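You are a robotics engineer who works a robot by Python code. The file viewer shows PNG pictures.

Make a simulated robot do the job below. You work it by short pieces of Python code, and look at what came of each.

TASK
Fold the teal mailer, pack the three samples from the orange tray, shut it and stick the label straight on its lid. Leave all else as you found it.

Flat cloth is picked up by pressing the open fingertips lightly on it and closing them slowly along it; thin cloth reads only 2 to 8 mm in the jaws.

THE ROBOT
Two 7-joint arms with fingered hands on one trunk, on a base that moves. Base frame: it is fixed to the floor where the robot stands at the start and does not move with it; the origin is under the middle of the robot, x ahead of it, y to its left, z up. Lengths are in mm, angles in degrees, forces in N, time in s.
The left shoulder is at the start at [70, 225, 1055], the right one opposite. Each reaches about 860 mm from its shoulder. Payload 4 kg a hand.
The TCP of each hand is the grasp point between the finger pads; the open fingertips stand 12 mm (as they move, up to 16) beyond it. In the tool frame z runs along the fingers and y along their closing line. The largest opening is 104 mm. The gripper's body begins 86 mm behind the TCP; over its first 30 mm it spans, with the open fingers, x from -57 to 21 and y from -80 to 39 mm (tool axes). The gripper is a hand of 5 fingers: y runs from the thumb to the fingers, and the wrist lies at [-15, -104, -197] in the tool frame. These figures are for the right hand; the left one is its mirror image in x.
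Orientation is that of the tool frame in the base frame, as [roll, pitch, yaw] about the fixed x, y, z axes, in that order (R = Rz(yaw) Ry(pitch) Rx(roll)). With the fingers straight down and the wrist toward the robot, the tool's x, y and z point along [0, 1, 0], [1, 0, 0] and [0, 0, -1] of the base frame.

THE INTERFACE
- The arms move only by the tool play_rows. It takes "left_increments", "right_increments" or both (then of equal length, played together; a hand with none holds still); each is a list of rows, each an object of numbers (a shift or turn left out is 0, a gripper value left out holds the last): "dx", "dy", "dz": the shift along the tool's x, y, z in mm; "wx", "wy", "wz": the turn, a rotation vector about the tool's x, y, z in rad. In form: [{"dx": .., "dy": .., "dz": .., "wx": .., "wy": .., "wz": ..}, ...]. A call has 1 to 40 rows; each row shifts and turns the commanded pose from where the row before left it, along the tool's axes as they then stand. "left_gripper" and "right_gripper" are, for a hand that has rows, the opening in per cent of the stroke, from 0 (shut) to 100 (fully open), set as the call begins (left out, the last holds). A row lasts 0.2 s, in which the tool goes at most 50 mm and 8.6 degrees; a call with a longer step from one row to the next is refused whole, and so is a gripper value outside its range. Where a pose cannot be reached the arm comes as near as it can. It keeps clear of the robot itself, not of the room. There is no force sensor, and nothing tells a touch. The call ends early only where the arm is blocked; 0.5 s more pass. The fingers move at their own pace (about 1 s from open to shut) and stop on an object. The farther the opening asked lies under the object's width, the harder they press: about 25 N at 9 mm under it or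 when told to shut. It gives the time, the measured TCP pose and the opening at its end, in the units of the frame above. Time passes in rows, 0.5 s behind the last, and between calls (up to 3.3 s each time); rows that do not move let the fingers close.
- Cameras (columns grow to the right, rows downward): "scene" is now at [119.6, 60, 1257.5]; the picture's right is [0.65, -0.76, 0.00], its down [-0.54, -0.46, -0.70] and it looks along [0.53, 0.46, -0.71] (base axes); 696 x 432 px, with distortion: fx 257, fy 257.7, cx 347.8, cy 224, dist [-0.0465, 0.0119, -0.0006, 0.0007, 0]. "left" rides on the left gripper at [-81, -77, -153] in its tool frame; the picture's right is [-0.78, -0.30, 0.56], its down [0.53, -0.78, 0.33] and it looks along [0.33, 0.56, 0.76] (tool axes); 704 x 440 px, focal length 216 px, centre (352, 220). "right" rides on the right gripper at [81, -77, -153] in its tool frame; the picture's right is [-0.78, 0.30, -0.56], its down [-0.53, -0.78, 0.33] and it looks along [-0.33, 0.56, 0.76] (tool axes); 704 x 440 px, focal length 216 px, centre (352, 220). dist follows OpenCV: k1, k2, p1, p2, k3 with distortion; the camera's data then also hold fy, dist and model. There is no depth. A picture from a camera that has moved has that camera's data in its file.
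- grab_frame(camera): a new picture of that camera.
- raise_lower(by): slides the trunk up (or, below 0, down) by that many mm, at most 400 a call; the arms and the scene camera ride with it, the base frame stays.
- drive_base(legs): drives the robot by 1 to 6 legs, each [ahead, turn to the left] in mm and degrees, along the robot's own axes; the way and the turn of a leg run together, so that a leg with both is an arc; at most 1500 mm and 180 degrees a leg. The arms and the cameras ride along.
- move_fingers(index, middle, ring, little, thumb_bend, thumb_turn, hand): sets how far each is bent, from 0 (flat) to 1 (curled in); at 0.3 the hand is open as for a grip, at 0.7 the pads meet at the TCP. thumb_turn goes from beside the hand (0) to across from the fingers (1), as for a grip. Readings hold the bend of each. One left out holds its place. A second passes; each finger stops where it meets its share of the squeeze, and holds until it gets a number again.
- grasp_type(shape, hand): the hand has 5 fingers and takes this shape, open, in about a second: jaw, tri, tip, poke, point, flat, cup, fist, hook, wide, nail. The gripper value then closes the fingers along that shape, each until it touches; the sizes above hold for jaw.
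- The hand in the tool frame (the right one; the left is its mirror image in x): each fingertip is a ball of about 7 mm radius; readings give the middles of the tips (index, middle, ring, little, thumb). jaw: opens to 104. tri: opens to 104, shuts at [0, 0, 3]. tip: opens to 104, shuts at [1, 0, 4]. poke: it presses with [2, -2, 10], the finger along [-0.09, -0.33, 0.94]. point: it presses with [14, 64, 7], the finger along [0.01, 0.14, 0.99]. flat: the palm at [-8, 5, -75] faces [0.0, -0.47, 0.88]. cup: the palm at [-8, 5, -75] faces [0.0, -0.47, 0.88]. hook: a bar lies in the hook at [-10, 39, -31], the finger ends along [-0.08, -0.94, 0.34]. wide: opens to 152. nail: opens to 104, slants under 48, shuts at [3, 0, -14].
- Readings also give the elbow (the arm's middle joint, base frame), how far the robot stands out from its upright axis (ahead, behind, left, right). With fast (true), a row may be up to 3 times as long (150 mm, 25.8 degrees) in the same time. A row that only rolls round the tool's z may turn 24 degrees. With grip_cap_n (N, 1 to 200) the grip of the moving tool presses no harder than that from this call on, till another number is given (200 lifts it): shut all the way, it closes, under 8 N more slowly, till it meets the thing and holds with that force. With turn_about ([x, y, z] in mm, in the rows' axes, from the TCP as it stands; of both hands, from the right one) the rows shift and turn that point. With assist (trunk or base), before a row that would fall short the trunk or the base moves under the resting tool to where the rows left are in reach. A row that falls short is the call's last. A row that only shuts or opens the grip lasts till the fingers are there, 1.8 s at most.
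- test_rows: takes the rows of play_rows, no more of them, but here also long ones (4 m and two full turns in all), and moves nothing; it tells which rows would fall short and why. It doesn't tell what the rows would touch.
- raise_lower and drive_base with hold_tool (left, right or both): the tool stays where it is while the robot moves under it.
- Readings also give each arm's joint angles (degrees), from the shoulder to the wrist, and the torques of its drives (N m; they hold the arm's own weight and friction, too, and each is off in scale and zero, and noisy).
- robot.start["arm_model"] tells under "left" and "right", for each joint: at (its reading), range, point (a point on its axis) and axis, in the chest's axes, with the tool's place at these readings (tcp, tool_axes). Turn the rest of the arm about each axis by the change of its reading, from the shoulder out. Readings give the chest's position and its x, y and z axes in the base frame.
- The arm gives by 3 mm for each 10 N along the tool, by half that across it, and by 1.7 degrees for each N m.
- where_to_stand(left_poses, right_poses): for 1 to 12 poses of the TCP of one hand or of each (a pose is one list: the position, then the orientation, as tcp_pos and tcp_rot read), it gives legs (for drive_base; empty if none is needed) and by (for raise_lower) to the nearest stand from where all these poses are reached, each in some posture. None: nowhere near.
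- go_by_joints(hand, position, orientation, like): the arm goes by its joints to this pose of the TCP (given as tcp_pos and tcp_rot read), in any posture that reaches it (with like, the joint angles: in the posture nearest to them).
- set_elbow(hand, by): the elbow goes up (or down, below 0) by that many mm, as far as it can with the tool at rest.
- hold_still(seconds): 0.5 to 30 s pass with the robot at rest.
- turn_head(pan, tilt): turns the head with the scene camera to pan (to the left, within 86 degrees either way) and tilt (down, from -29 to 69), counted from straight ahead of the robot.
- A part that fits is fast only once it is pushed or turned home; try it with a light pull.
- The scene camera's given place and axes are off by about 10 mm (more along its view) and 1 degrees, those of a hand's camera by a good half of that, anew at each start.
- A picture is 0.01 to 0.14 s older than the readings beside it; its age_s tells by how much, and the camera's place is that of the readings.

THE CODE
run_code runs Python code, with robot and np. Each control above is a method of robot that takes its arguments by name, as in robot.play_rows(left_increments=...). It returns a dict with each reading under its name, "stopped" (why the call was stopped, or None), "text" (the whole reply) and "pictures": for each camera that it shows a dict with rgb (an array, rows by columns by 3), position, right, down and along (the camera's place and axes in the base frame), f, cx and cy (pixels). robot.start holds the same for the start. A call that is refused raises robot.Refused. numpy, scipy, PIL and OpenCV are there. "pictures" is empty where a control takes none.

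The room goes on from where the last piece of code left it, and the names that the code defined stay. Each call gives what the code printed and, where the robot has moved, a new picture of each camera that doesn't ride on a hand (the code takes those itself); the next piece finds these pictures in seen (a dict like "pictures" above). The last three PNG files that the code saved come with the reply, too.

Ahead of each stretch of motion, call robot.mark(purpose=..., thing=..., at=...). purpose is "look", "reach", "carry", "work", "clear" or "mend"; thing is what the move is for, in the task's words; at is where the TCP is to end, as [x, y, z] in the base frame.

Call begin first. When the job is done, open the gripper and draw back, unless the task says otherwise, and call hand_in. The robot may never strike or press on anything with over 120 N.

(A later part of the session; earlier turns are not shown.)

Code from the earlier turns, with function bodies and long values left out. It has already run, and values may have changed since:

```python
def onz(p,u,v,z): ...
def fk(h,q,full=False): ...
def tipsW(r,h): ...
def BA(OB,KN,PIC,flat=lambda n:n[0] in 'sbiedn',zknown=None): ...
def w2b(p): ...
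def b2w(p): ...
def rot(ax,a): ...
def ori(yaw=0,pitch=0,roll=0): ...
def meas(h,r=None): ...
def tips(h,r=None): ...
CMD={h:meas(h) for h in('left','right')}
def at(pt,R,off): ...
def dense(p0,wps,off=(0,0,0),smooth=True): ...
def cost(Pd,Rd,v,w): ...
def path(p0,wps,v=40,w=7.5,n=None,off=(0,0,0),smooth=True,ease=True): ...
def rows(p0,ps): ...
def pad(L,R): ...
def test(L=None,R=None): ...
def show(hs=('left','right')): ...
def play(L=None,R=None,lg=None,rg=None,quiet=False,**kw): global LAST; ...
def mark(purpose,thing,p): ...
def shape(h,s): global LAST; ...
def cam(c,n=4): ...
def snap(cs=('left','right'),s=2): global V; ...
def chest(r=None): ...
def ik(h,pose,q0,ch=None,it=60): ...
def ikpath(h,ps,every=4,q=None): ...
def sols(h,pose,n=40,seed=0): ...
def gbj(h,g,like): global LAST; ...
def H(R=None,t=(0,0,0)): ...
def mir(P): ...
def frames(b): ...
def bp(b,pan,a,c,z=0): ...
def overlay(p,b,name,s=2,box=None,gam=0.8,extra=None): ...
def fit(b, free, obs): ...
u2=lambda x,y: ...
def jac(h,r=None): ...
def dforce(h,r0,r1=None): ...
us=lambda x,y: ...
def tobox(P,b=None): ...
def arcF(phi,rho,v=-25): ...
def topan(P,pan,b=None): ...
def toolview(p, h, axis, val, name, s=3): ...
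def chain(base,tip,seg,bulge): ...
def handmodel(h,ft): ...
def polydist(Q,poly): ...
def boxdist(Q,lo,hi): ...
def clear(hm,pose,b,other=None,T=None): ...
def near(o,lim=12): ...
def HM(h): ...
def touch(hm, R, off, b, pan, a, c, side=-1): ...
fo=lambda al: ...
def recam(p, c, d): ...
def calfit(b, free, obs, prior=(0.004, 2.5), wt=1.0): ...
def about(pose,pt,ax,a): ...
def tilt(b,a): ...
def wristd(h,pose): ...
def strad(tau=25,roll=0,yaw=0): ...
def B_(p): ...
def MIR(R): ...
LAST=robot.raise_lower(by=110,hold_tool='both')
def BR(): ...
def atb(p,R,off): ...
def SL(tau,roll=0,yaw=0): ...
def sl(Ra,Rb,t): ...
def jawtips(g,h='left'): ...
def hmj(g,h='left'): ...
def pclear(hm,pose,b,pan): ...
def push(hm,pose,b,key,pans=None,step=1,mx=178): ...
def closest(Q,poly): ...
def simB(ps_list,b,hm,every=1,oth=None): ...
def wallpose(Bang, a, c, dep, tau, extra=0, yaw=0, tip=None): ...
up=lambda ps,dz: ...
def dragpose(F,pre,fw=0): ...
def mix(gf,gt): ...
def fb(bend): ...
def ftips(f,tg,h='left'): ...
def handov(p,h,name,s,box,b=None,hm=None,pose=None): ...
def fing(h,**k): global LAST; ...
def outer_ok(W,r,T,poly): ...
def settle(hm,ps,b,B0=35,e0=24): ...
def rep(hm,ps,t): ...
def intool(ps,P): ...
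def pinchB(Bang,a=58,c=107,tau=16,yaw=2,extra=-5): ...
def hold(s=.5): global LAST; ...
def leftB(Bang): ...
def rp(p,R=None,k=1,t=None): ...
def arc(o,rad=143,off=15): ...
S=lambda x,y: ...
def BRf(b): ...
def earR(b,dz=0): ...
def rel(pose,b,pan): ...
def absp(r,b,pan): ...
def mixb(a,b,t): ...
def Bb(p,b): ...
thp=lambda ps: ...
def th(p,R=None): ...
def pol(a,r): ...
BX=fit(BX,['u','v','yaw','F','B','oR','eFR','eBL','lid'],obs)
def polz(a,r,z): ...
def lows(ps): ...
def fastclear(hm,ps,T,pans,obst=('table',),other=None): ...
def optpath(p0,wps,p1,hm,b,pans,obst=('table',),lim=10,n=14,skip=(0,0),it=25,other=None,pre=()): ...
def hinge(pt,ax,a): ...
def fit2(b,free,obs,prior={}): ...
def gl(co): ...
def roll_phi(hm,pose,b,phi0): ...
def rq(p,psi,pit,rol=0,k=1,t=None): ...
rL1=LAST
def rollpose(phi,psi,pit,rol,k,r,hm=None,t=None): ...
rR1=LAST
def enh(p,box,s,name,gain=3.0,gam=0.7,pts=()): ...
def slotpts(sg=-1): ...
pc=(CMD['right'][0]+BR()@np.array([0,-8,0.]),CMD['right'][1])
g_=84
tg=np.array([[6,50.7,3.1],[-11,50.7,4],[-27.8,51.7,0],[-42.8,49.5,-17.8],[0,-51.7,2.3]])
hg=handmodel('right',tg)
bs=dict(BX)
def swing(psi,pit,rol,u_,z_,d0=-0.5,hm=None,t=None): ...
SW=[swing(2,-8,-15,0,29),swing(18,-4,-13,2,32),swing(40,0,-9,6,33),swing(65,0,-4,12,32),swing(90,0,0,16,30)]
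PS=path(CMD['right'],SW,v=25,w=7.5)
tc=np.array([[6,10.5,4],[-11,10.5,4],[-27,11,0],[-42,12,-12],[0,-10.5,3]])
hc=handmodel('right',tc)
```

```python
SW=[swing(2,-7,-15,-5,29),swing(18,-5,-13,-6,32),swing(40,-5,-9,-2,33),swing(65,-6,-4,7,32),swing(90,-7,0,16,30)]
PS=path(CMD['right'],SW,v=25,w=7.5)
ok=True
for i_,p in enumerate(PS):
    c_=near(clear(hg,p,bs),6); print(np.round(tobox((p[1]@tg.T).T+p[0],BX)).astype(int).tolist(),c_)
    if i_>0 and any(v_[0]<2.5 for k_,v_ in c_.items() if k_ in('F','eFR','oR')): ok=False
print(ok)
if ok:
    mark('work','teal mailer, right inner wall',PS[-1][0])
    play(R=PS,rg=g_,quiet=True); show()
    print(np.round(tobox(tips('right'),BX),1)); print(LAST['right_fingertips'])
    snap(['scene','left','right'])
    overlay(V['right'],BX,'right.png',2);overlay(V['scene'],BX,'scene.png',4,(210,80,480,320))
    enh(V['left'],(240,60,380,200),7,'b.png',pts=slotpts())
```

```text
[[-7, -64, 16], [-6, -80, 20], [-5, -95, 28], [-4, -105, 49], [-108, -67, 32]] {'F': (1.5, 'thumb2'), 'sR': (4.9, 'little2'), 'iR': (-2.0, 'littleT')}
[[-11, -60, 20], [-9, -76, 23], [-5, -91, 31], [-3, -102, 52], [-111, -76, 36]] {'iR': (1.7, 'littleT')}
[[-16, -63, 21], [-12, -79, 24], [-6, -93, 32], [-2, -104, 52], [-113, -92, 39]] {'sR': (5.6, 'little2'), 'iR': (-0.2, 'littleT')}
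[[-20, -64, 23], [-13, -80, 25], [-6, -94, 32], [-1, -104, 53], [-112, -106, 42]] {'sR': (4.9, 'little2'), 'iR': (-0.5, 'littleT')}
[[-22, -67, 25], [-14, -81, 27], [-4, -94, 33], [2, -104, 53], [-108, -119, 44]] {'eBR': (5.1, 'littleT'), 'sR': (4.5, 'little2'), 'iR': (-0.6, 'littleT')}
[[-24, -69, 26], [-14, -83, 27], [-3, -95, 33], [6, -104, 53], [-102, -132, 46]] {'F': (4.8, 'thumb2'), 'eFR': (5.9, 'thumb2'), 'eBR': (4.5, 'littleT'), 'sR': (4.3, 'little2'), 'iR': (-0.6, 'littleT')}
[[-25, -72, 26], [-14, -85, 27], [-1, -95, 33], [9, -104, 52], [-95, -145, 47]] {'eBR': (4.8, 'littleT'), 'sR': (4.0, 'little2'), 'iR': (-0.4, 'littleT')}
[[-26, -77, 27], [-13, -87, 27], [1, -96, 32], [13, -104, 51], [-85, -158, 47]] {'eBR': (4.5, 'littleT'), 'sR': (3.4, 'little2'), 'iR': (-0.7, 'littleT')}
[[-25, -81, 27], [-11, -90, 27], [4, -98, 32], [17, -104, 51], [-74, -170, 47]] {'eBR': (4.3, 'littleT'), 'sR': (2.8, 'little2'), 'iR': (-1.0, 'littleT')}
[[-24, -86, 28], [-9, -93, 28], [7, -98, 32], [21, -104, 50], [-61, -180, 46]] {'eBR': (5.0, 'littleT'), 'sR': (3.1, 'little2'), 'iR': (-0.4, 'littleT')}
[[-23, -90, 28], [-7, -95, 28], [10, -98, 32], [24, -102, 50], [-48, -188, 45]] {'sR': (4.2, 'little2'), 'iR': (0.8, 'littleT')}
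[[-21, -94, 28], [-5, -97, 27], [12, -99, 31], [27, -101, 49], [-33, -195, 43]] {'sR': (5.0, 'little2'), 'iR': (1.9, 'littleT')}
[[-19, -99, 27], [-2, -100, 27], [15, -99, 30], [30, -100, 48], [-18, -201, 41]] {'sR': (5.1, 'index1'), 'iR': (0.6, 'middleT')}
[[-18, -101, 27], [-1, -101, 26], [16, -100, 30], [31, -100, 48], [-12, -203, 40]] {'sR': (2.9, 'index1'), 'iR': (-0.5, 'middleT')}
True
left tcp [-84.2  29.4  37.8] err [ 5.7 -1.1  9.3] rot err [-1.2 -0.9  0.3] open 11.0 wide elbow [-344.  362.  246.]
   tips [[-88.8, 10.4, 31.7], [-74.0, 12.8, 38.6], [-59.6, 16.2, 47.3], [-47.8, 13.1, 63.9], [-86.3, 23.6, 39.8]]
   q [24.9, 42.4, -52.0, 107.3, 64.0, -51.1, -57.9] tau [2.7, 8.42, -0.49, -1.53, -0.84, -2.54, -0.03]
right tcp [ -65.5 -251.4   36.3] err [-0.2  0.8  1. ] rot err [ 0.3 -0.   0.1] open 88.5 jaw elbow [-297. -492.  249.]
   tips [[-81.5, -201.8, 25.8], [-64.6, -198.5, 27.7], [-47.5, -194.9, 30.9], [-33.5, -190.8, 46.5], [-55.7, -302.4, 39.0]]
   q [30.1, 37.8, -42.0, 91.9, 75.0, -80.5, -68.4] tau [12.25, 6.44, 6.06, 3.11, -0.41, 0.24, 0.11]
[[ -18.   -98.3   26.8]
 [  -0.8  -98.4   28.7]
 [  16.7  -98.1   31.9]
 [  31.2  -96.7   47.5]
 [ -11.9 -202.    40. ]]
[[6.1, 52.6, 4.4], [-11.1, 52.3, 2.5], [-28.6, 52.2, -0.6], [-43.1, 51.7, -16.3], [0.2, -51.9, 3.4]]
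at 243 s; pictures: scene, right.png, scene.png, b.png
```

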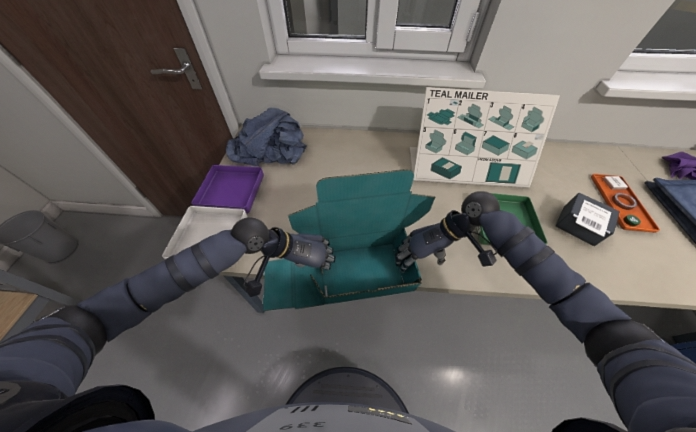

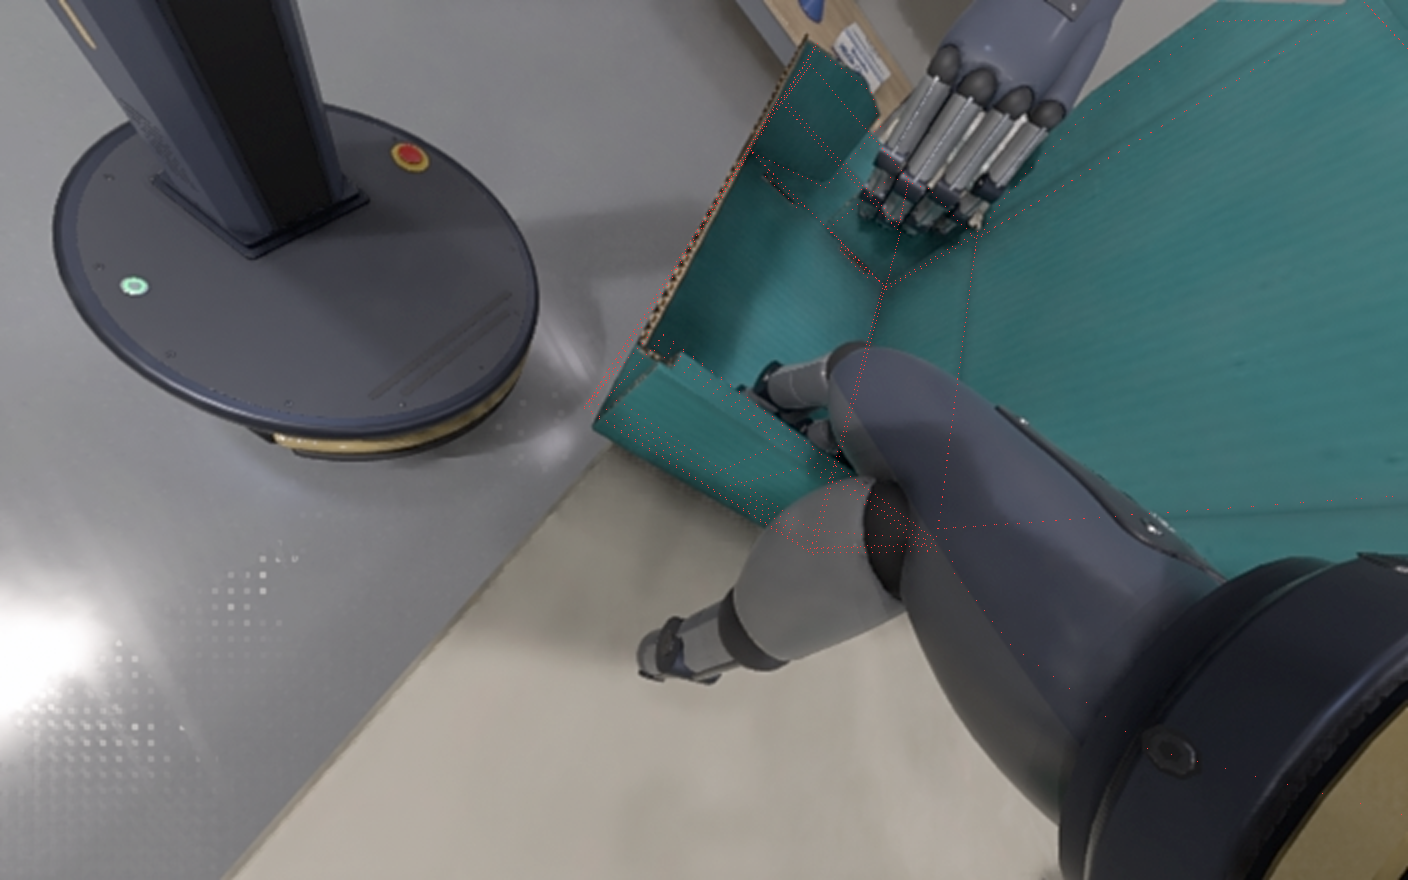

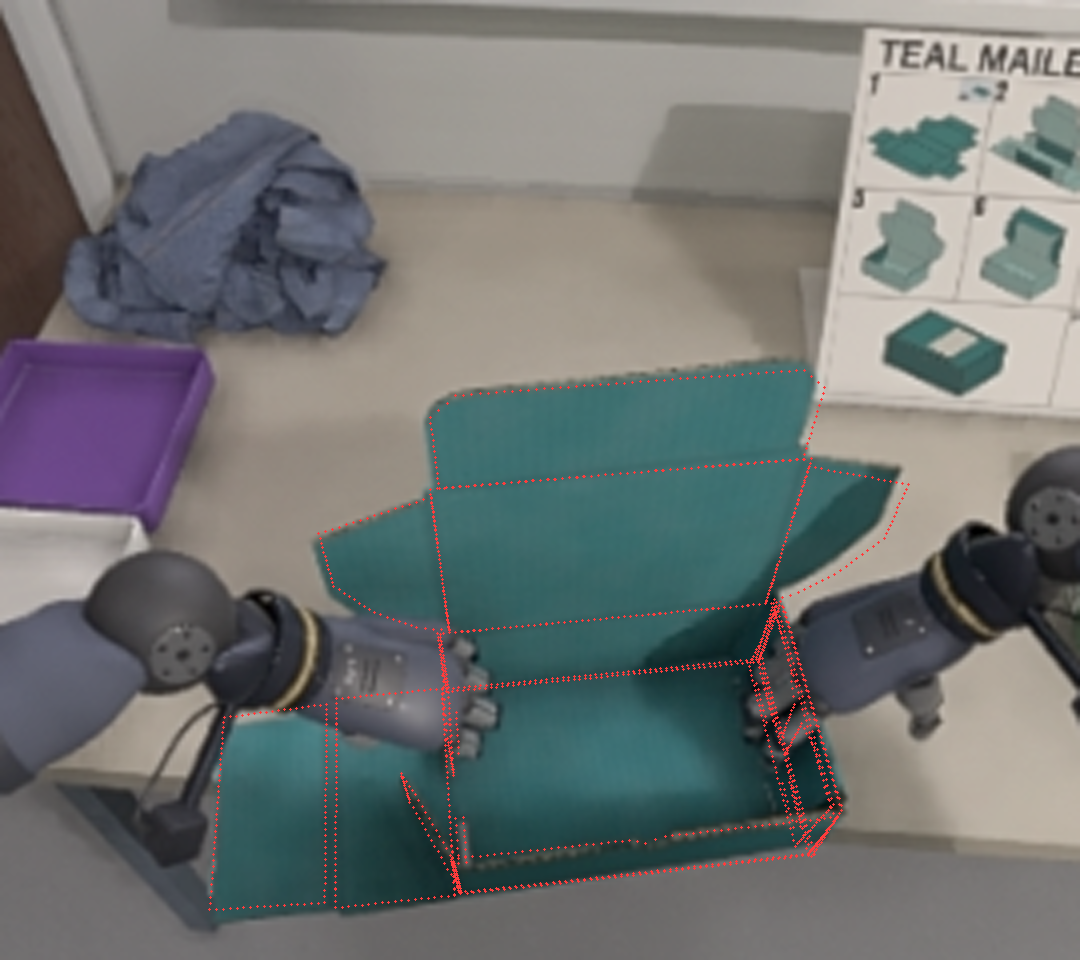

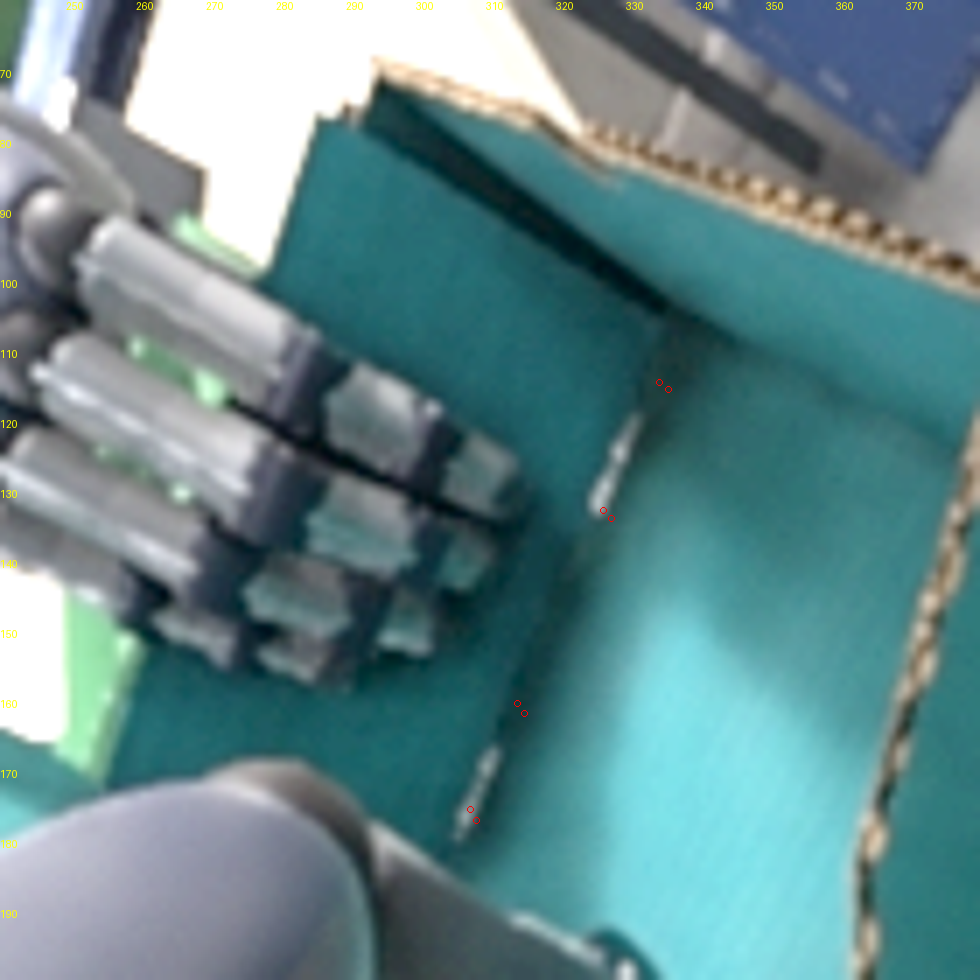

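```python
Rr_,Ll_,Sc_=V['right'],V['left'],V['scene']
obs=[(Rr_,'F',-152,117,-1.5,u2(807,38)),(Rr_,'F',-152,-117,-1.5,u2(641,346)),(Rr_,'oR',-77,-120,-3,u2(594,426)),(Rr_,'oR',-77,-197,-3,u2(657,369)),(Rr_,'dL',271,176,0,u2(1216,2)),
(Ll_,'F',-152,-117,-1.5,(293,69)),
(Sc_,'dL',271,176,0,S(313,539)),(Sc_,'dR',271,-176,0,S(900,468)),(Sc_,'iL',-70,278,0,S(211,922)),(Sc_,'lid',302,-109,0,S(802,448)),(Sc_,'F',-152,117,-1.5,S(452,877)),(Sc_,'F',-152,-117,-1.5,S(842,810))]
bb=fit2(BX,['u','v','yaw','F','oR','B'],obs,{'oR':(88,2)})
BX.update(bb); print(np.round(tobox(tips('right'),BX),1))
RY=BR()@ori(90)
pz=(B_((-11,-116,30)),RY)
Rp=path(CMD['right'],[pz],n=5,ease=False)
mark('work','teal mailer, right inner wall',pz[0])
play(R=Rp+[pz]*5,rg=0,quiet=True); show()
print(np.round(tobox(tips('right'),BX),1)); print(LAST['right_fingertips']); rR2=LAST
snap(['scene','left','right'])
overlay(V['right'],BX,'right.png',2);overlay(V['scene'],BX,'scene.png',4,(210,80,480,320))
enh(V['left'],(240,60,380,200),7,'b.png',pts=slotpts())
```

```text
{'u': -80.0, 'v': -101.9, 'yaw': 13.6, 'F': 83.3, 'oR': 88.5, 'B': 89.2} res [1.5 1.8 1.3 0.7 3.6 2.9 1.1 1.4 1.1 0.8 2.4 0.4]
[[ -24.9  -96.7   26.8]
 [  -7.8  -97.5   28.7]
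 [   9.7  -98.    31.9]
 [  24.3  -97.3   47.5]
 [ -23.6 -200.5   40. ]]
left tcp [-84.1  29.3  37.7] err [ 5.7 -1.3  9.2] rot err [-1.2 -0.9  0.3] open 11.0 wide elbow [-344.  362.  246.]
   tips [[-88.7, 10.2, 31.6], [-73.9, 12.7, 38.5], [-59.6, 16.0, 47.2], [-47.7, 13.0, 63.8], [-86.2, 23.5, 39.7]]
   q [24.9, 42.4, -52.0, 107.3, 64.0, -51.1, -57.9] tau [2.7, 8.33, -0.47, -1.43, -0.95, -2.52, -0.02]
right tcp [ -62.6 -216.3   28.5] err [ 0.8  0.9 -0.5] rot err [-0.1 -0.2  0.1] open 58.5 jaw elbow [-292. -470.  235.]
   tips [[-78.9, -175.4, 24.0], [-62.8, -170.8, 24.4], [-48.2, -162.4, 28.8], [-32.8, -167.8, 40.4], [-58.0, -239.0, 26.8]]
   q [30.5, 33.4, -41.7, 86.7, 78.9, -79.7, -73.9] tau [12.44, 5.1, 5.75, 3.93, 0.36, 0.17, 0.0]
[[ -16.3  -71.7   25. ]
 [   0.5  -71.    25.4]
 [  16.7  -66.2   29.8]
 [  30.4  -75.2   41.4]
 [ -10.8 -138.4   27.8]]
[[6.2, 43.6, 4.3], [-10.6, 44.3, 4.0], [-26.8, 49.0, -0.4], [-40.5, 40.0, -11.9], [0.9, -23.1, 1.8]]
at 249 s; pictures: scene, right.png, scene.png, b.png
```

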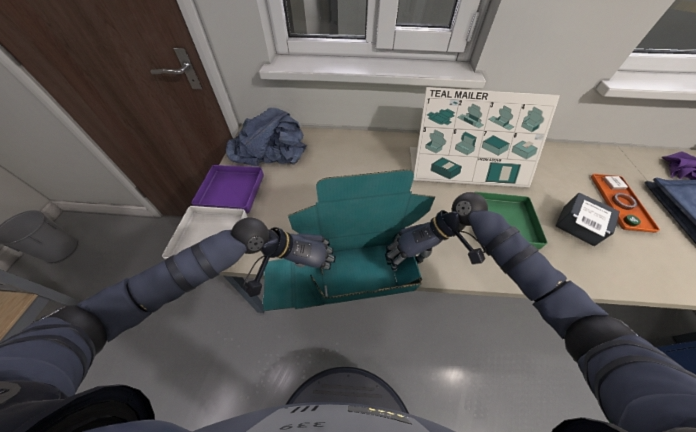

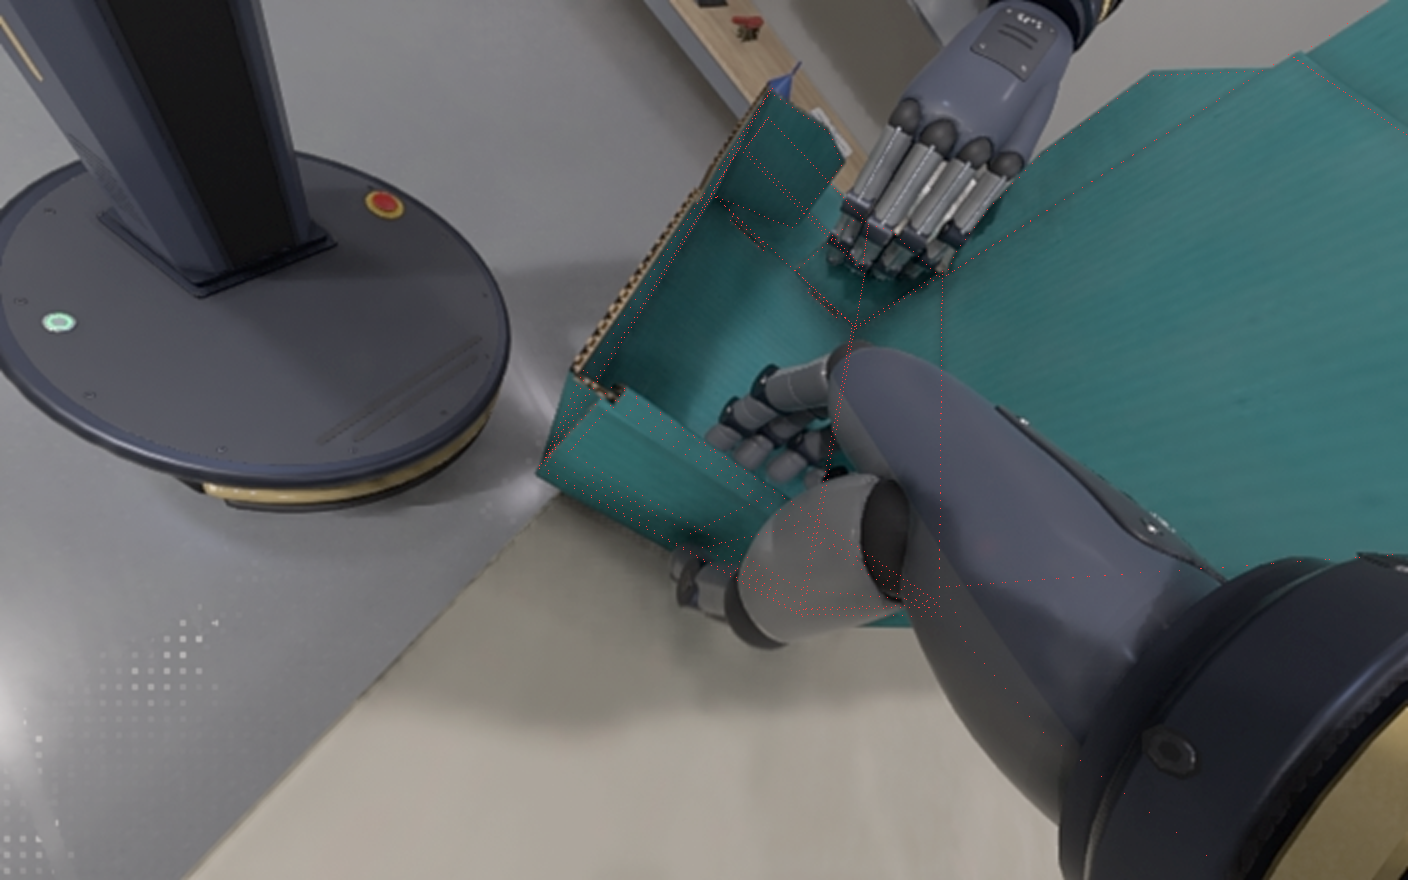

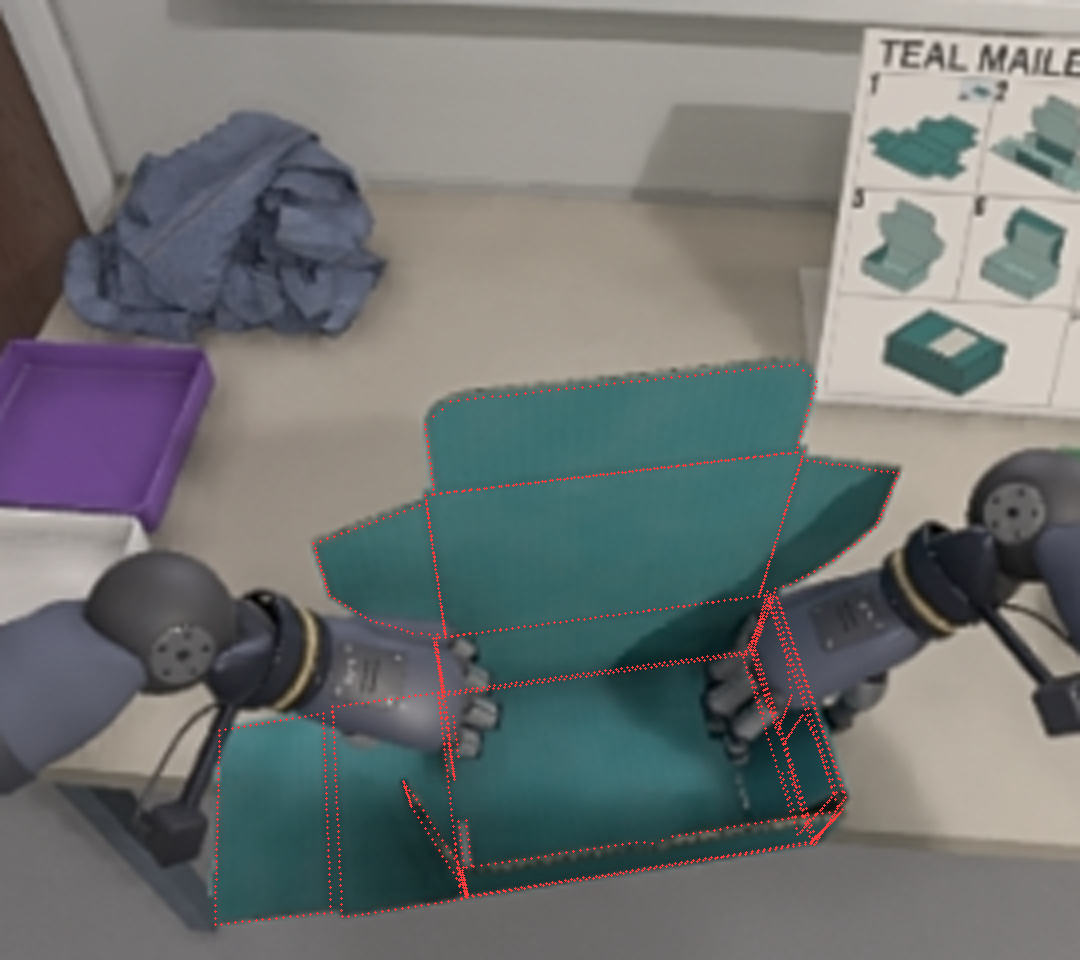

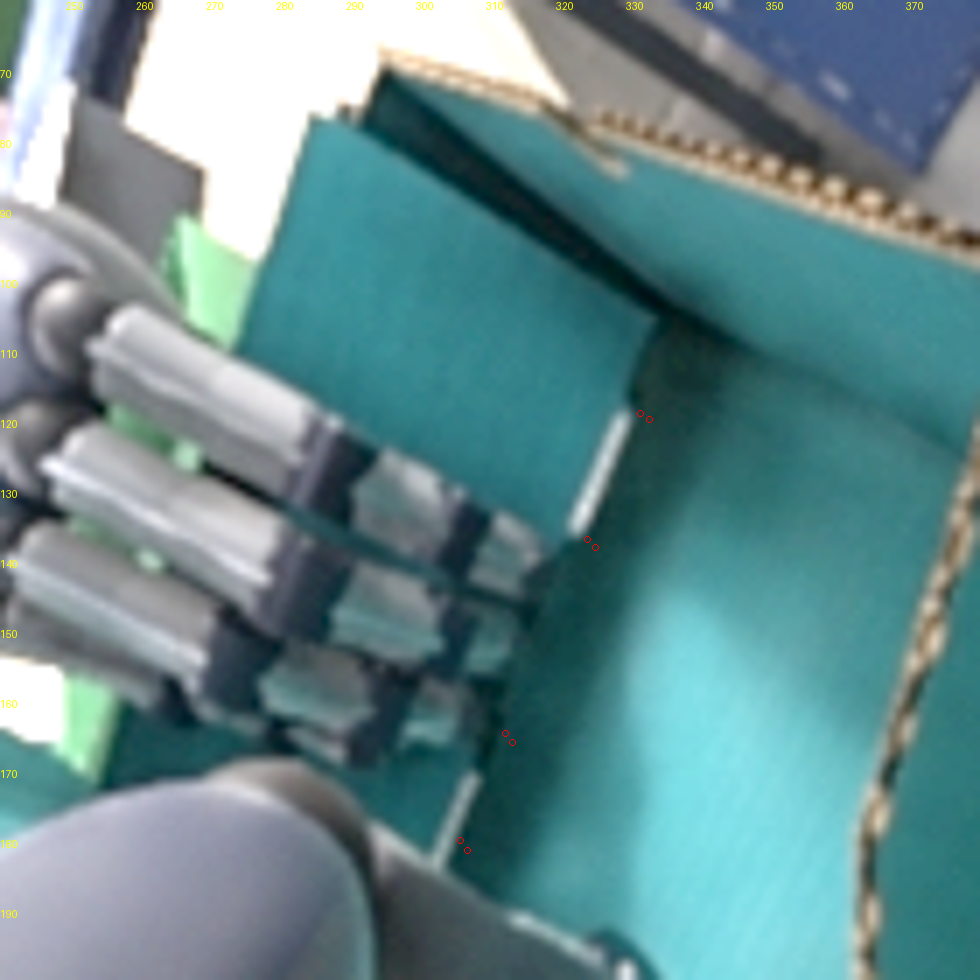

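```python
hold(2.0); show(['right'])
print(np.round(tobox(tips('right'),BX),1)); print(LAST['right_fingertips']); rR2=LAST
snap(['scene','left','right'])
overlay(V['right'],BX,'right.png',2);overlay(V['scene'],BX,'scene.png',4,(210,80,480,320))
enh(V['left'],(240,60,380,200),7,'b.png',pts=slotpts())
```

```text
right tcp [ -62.5 -215.8   28.8] err [ 1.   1.4 -0.2] rot err [-0.  -0.2  0.1] open 44.8 jaw elbow [-292. -470.  235.]
   tips [[-77.8, -180.9, 24.7], [-60.8, -174.8, 25.0], [-43.8, -174.2, 29.3], [-31.0, -165.9, 40.9], [-60.1, -230.4, 26.6]]
   q [30.5, 33.4, -41.6, 86.7, 79.0, -79.7, -73.9] tau [12.05, 5.86, 5.49, 3.41, -0.02, 0.01, 0.05]
[[ -16.4  -77.3   25.7]
 [   1.5  -75.3   26. ]
 [  18.2  -78.8   30.3]
 [  32.5  -73.8   41.9]
 [ -10.9 -129.6   27.6]]
[[6.6, 37.6, 4.0], [-11.3, 39.5, 3.8], [-28.0, 36.0, -0.5], [-42.4, 41.0, -12.0], [1.2, -14.7, 2.2]]
at 251 s; pictures: scene, right.png, scene.png, b.png
```

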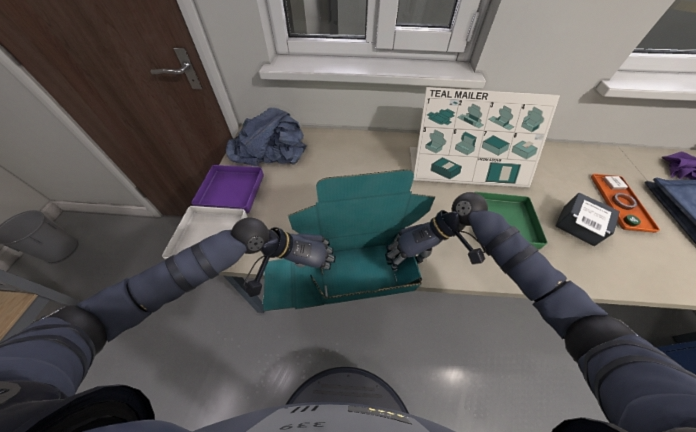

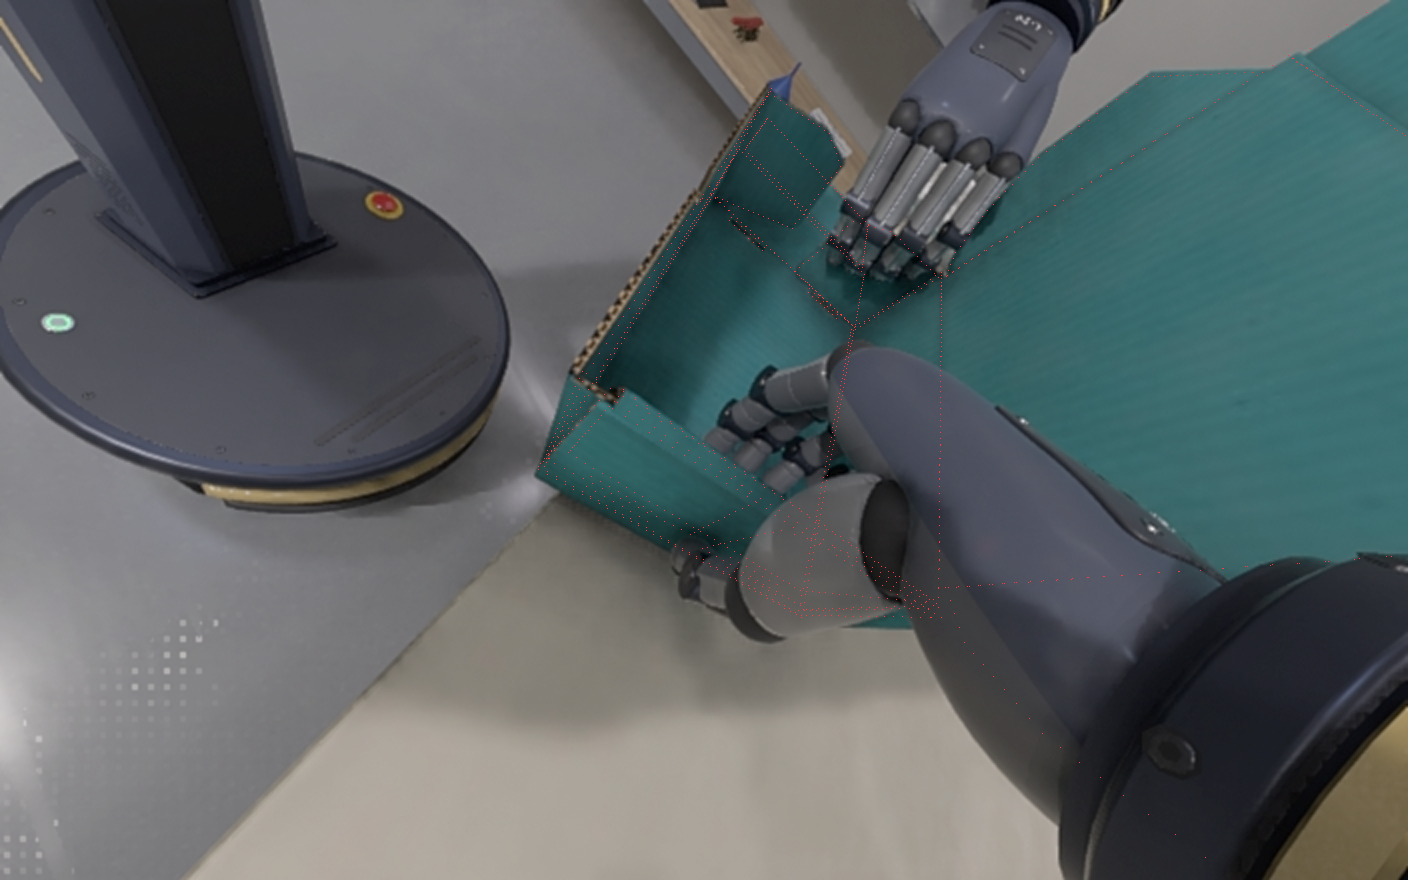

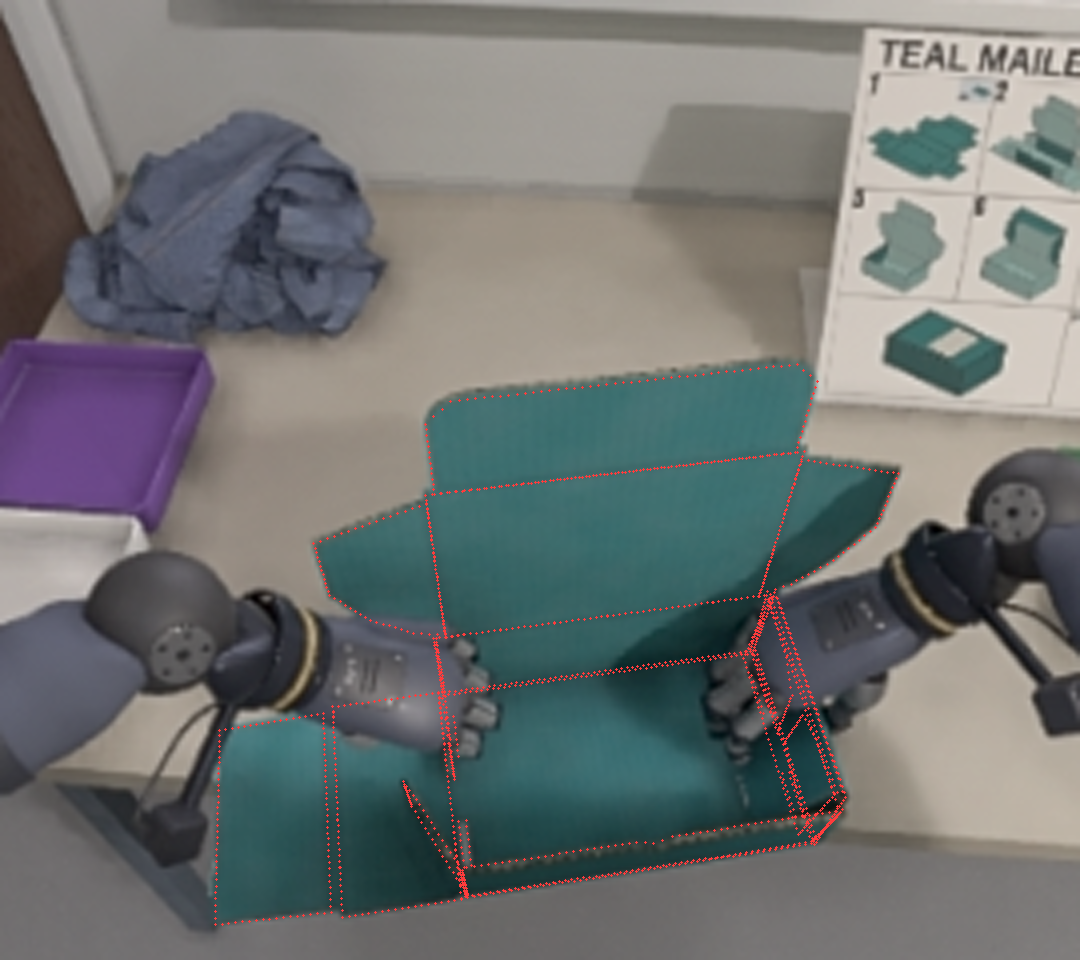

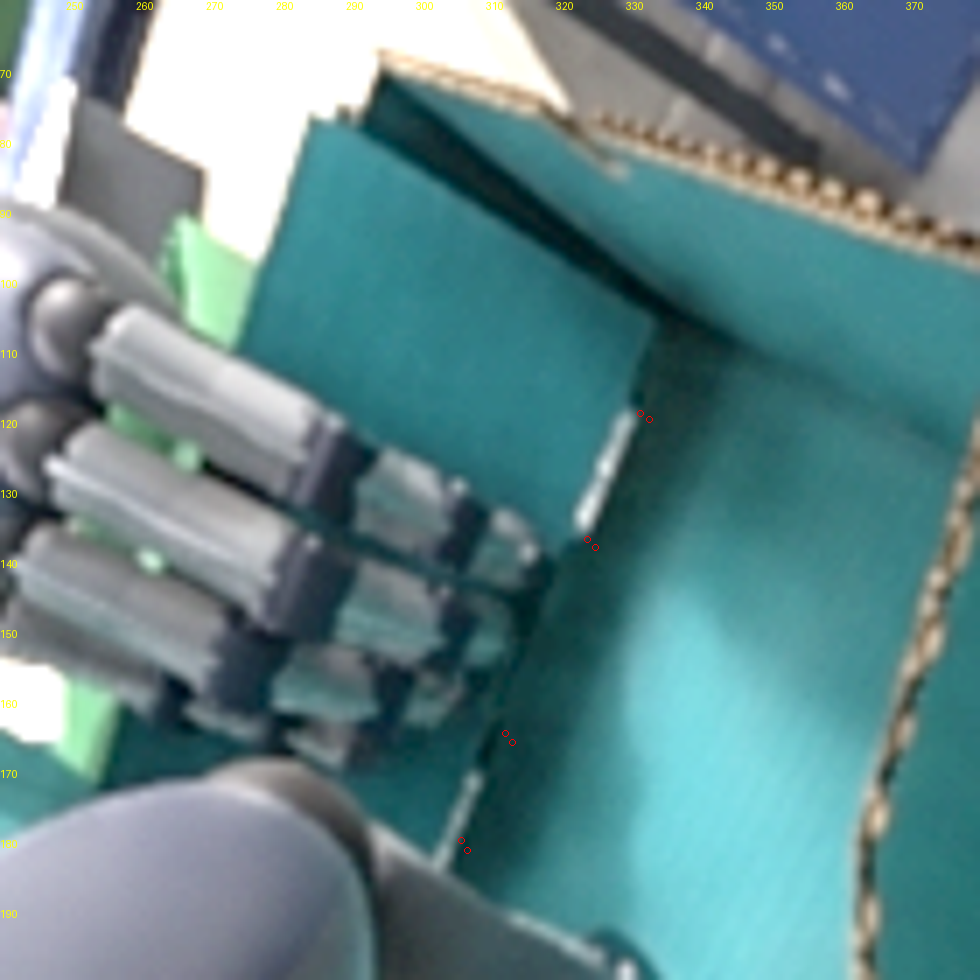

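```python
for i_ in range(2):
    hold(1.0); print(LAST['right_fingertips'])
show(['right'])
print(np.round(tobox(tips('right'),BX),1)); rR2=LAST
snap(['scene','left','right'])
overlay(V['scene'],BX,'scene.png',4,(210,80,480,320))
enh(V['left'],(240,60,380,200),7,'b.png',pts=slotpts())
```

```text
[[6.6, 37.6, 4.0], [-11.3, 39.5, 3.8], [-28.0, 36.0, -0.5], [-42.4, 41.0, -12.0], [1.2, -14.7, 2.2]]
[[6.6, 37.6, 4.0], [-12.1, 38.9, 4.1], [-28.0, 36.0, -0.5], [-42.4, 41.0, -12.0], [1.2, -14.7, 2.2]]
right tcp [ -62.5 -215.8   28.8] err [ 1.   1.4 -0.2] rot err [-0.  -0.2  0.1] open 44.8 jaw elbow [-292. -470.  235.]
   tips [[-77.8, -180.9, 24.7], [-59.9, -175.2, 24.7], [-43.8, -174.2, 29.3], [-31.0, -165.9, 40.9], [-60.1, -230.4, 26.6]]
   q [30.5, 33.4, -41.6, 86.7, 79.0, -79.7, -73.9] tau [12.06, 5.89, 5.69, 3.39, -0.03, -0.03, 0.03]
[[ -16.4  -77.3   25.7]
 [   2.3  -75.9   25.7]
 [  18.2  -78.8   30.3]
 [  32.5  -73.8   41.9]
 [ -10.9 -129.6   27.6]]
at 253 s; pictures: scene, right.png, scene.png, b.png
```

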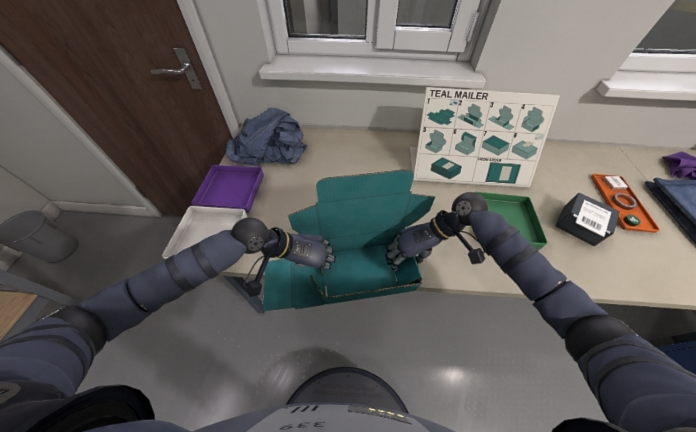

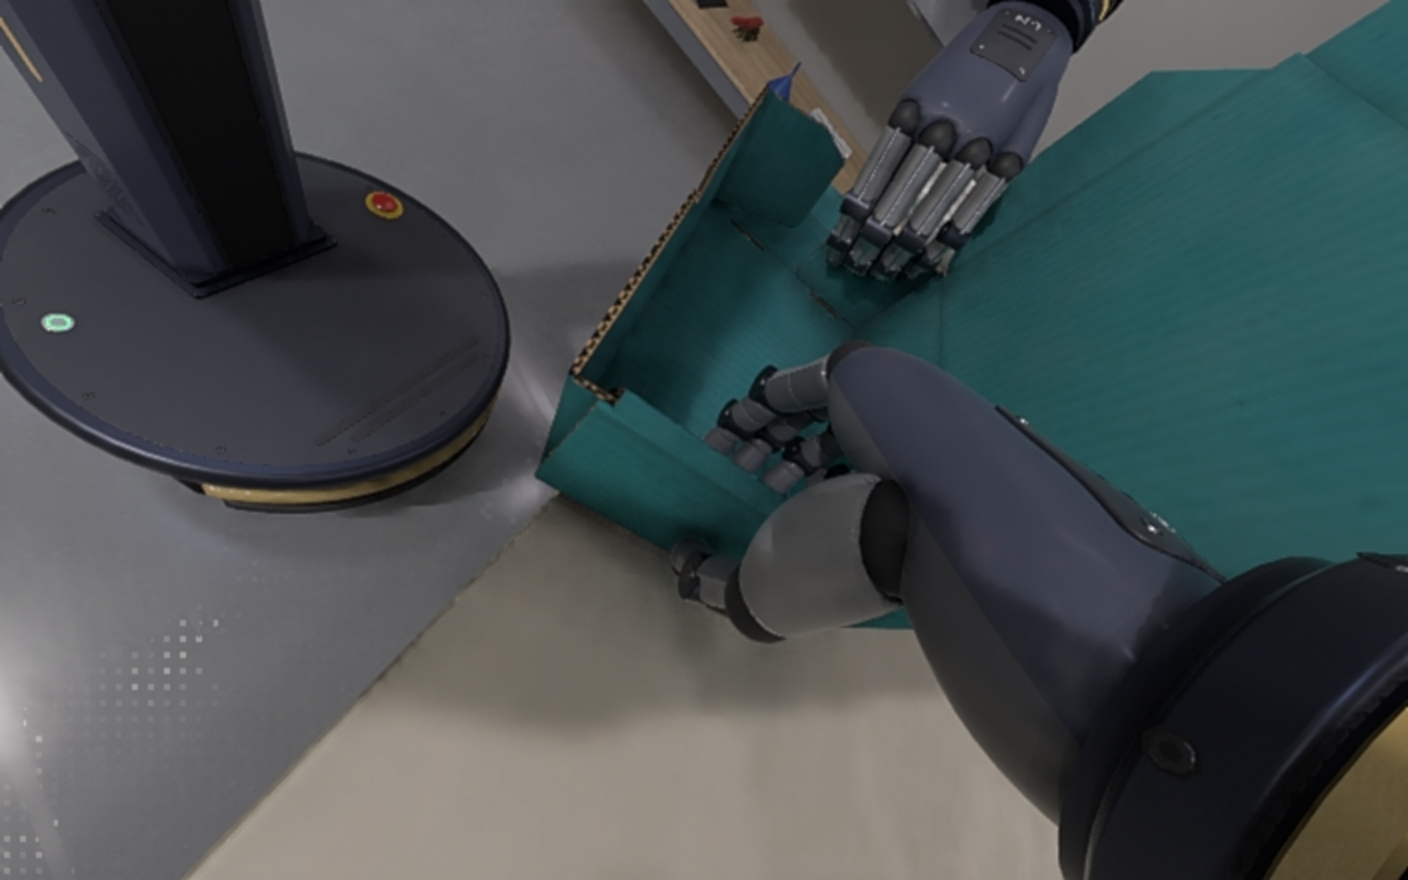

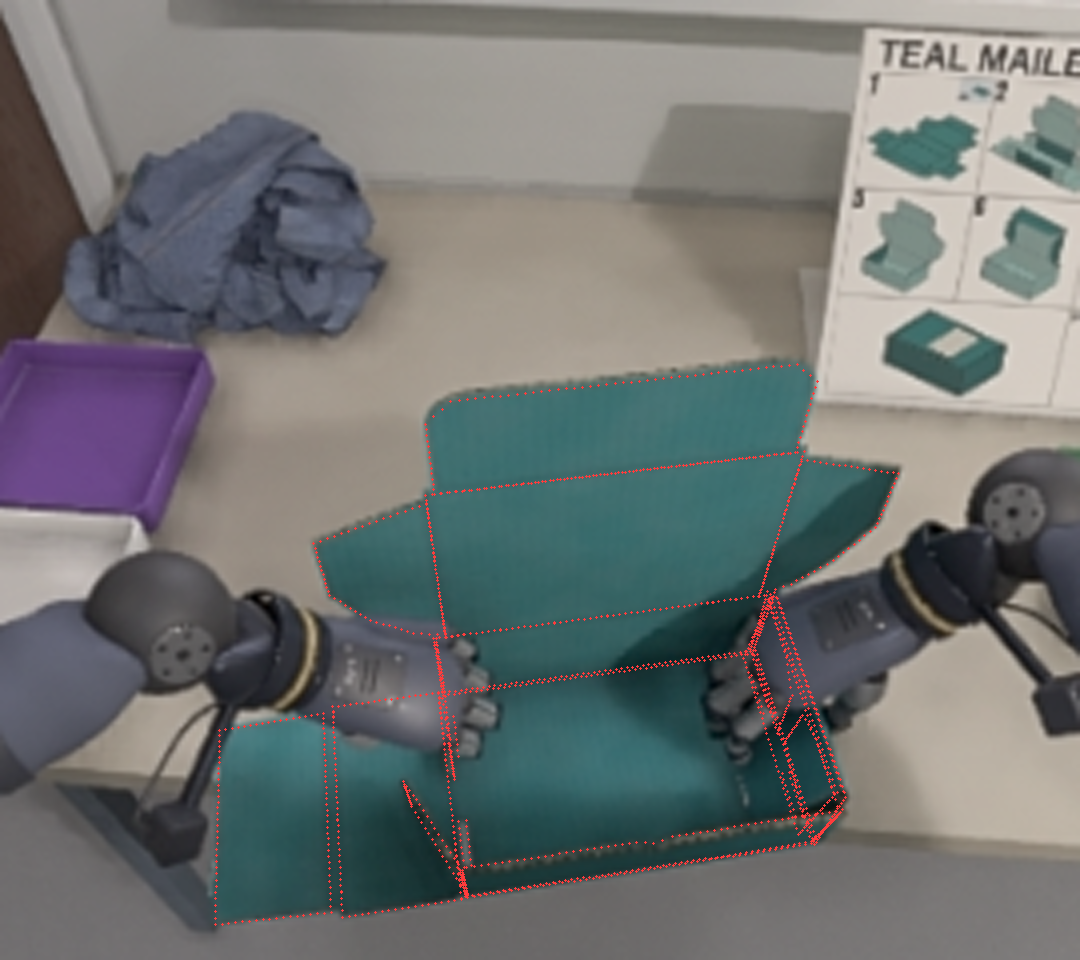

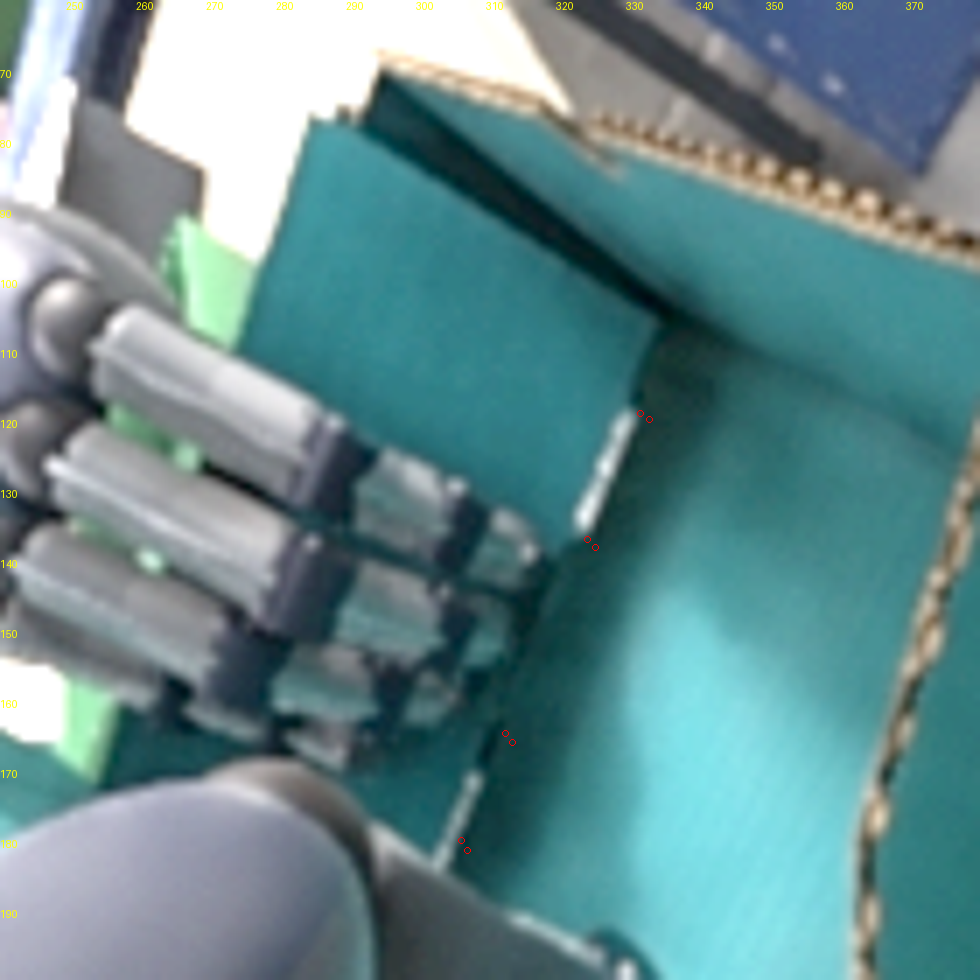

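```python
fing('right',index=0.74,middle=0.74,ring=0.74,little=0.72)
show(['right'])
print(np.round(tobox(tips('right'),BX),1)); rR2=LAST
snap(['scene','left','right'])
overlay(V['right'],BX,'right.png',2)
overlay(V['scene'],BX,'scene.png',4,(210,80,480,320))
enh(V['left'],(240,60,380,200),7,'b.png',pts=slotpts())
```

```text
right None [[5.8, 31.2, 4.4], [-11.0, 31.4, 5.0], [-33.9, 26.5, 1.0], [-52.7, 24.1, -8.6], [0.4, -16.9, 2.5]] [0.51, 0.51, 0.55, 0.54, 0.61, 1.0]
right tcp [ -63.4 -213.1   29.8] err [-0.   4.1  0.8] rot err [ 0.2 -0.4  0.8] open 33.9 fingers elbow [-289. -469.  236.]
   tips [[-76.8, -184.4, 25.4], [-60.6, -180.0, 24.9], [-37.2, -179.0, 29.1], [-18.4, -176.7, 38.8], [-59.6, -229.6, 27.3]]
   q [30.6, 33.2, -41.8, 86.6, 79.2, -79.9, -74.4] tau [12.79, 7.77, 6.39, 1.97, -1.09, 0.3, 0.17]
[[ -16.3  -80.9   26.4]
 [   0.5  -80.5   25.9]
 [  23.5  -85.    30.1]
 [  42.2  -87.2   39.8]
 [ -10.2 -128.9   28.3]]
at 254 s; pictures: scene, right.png, scene.png, b.png
```

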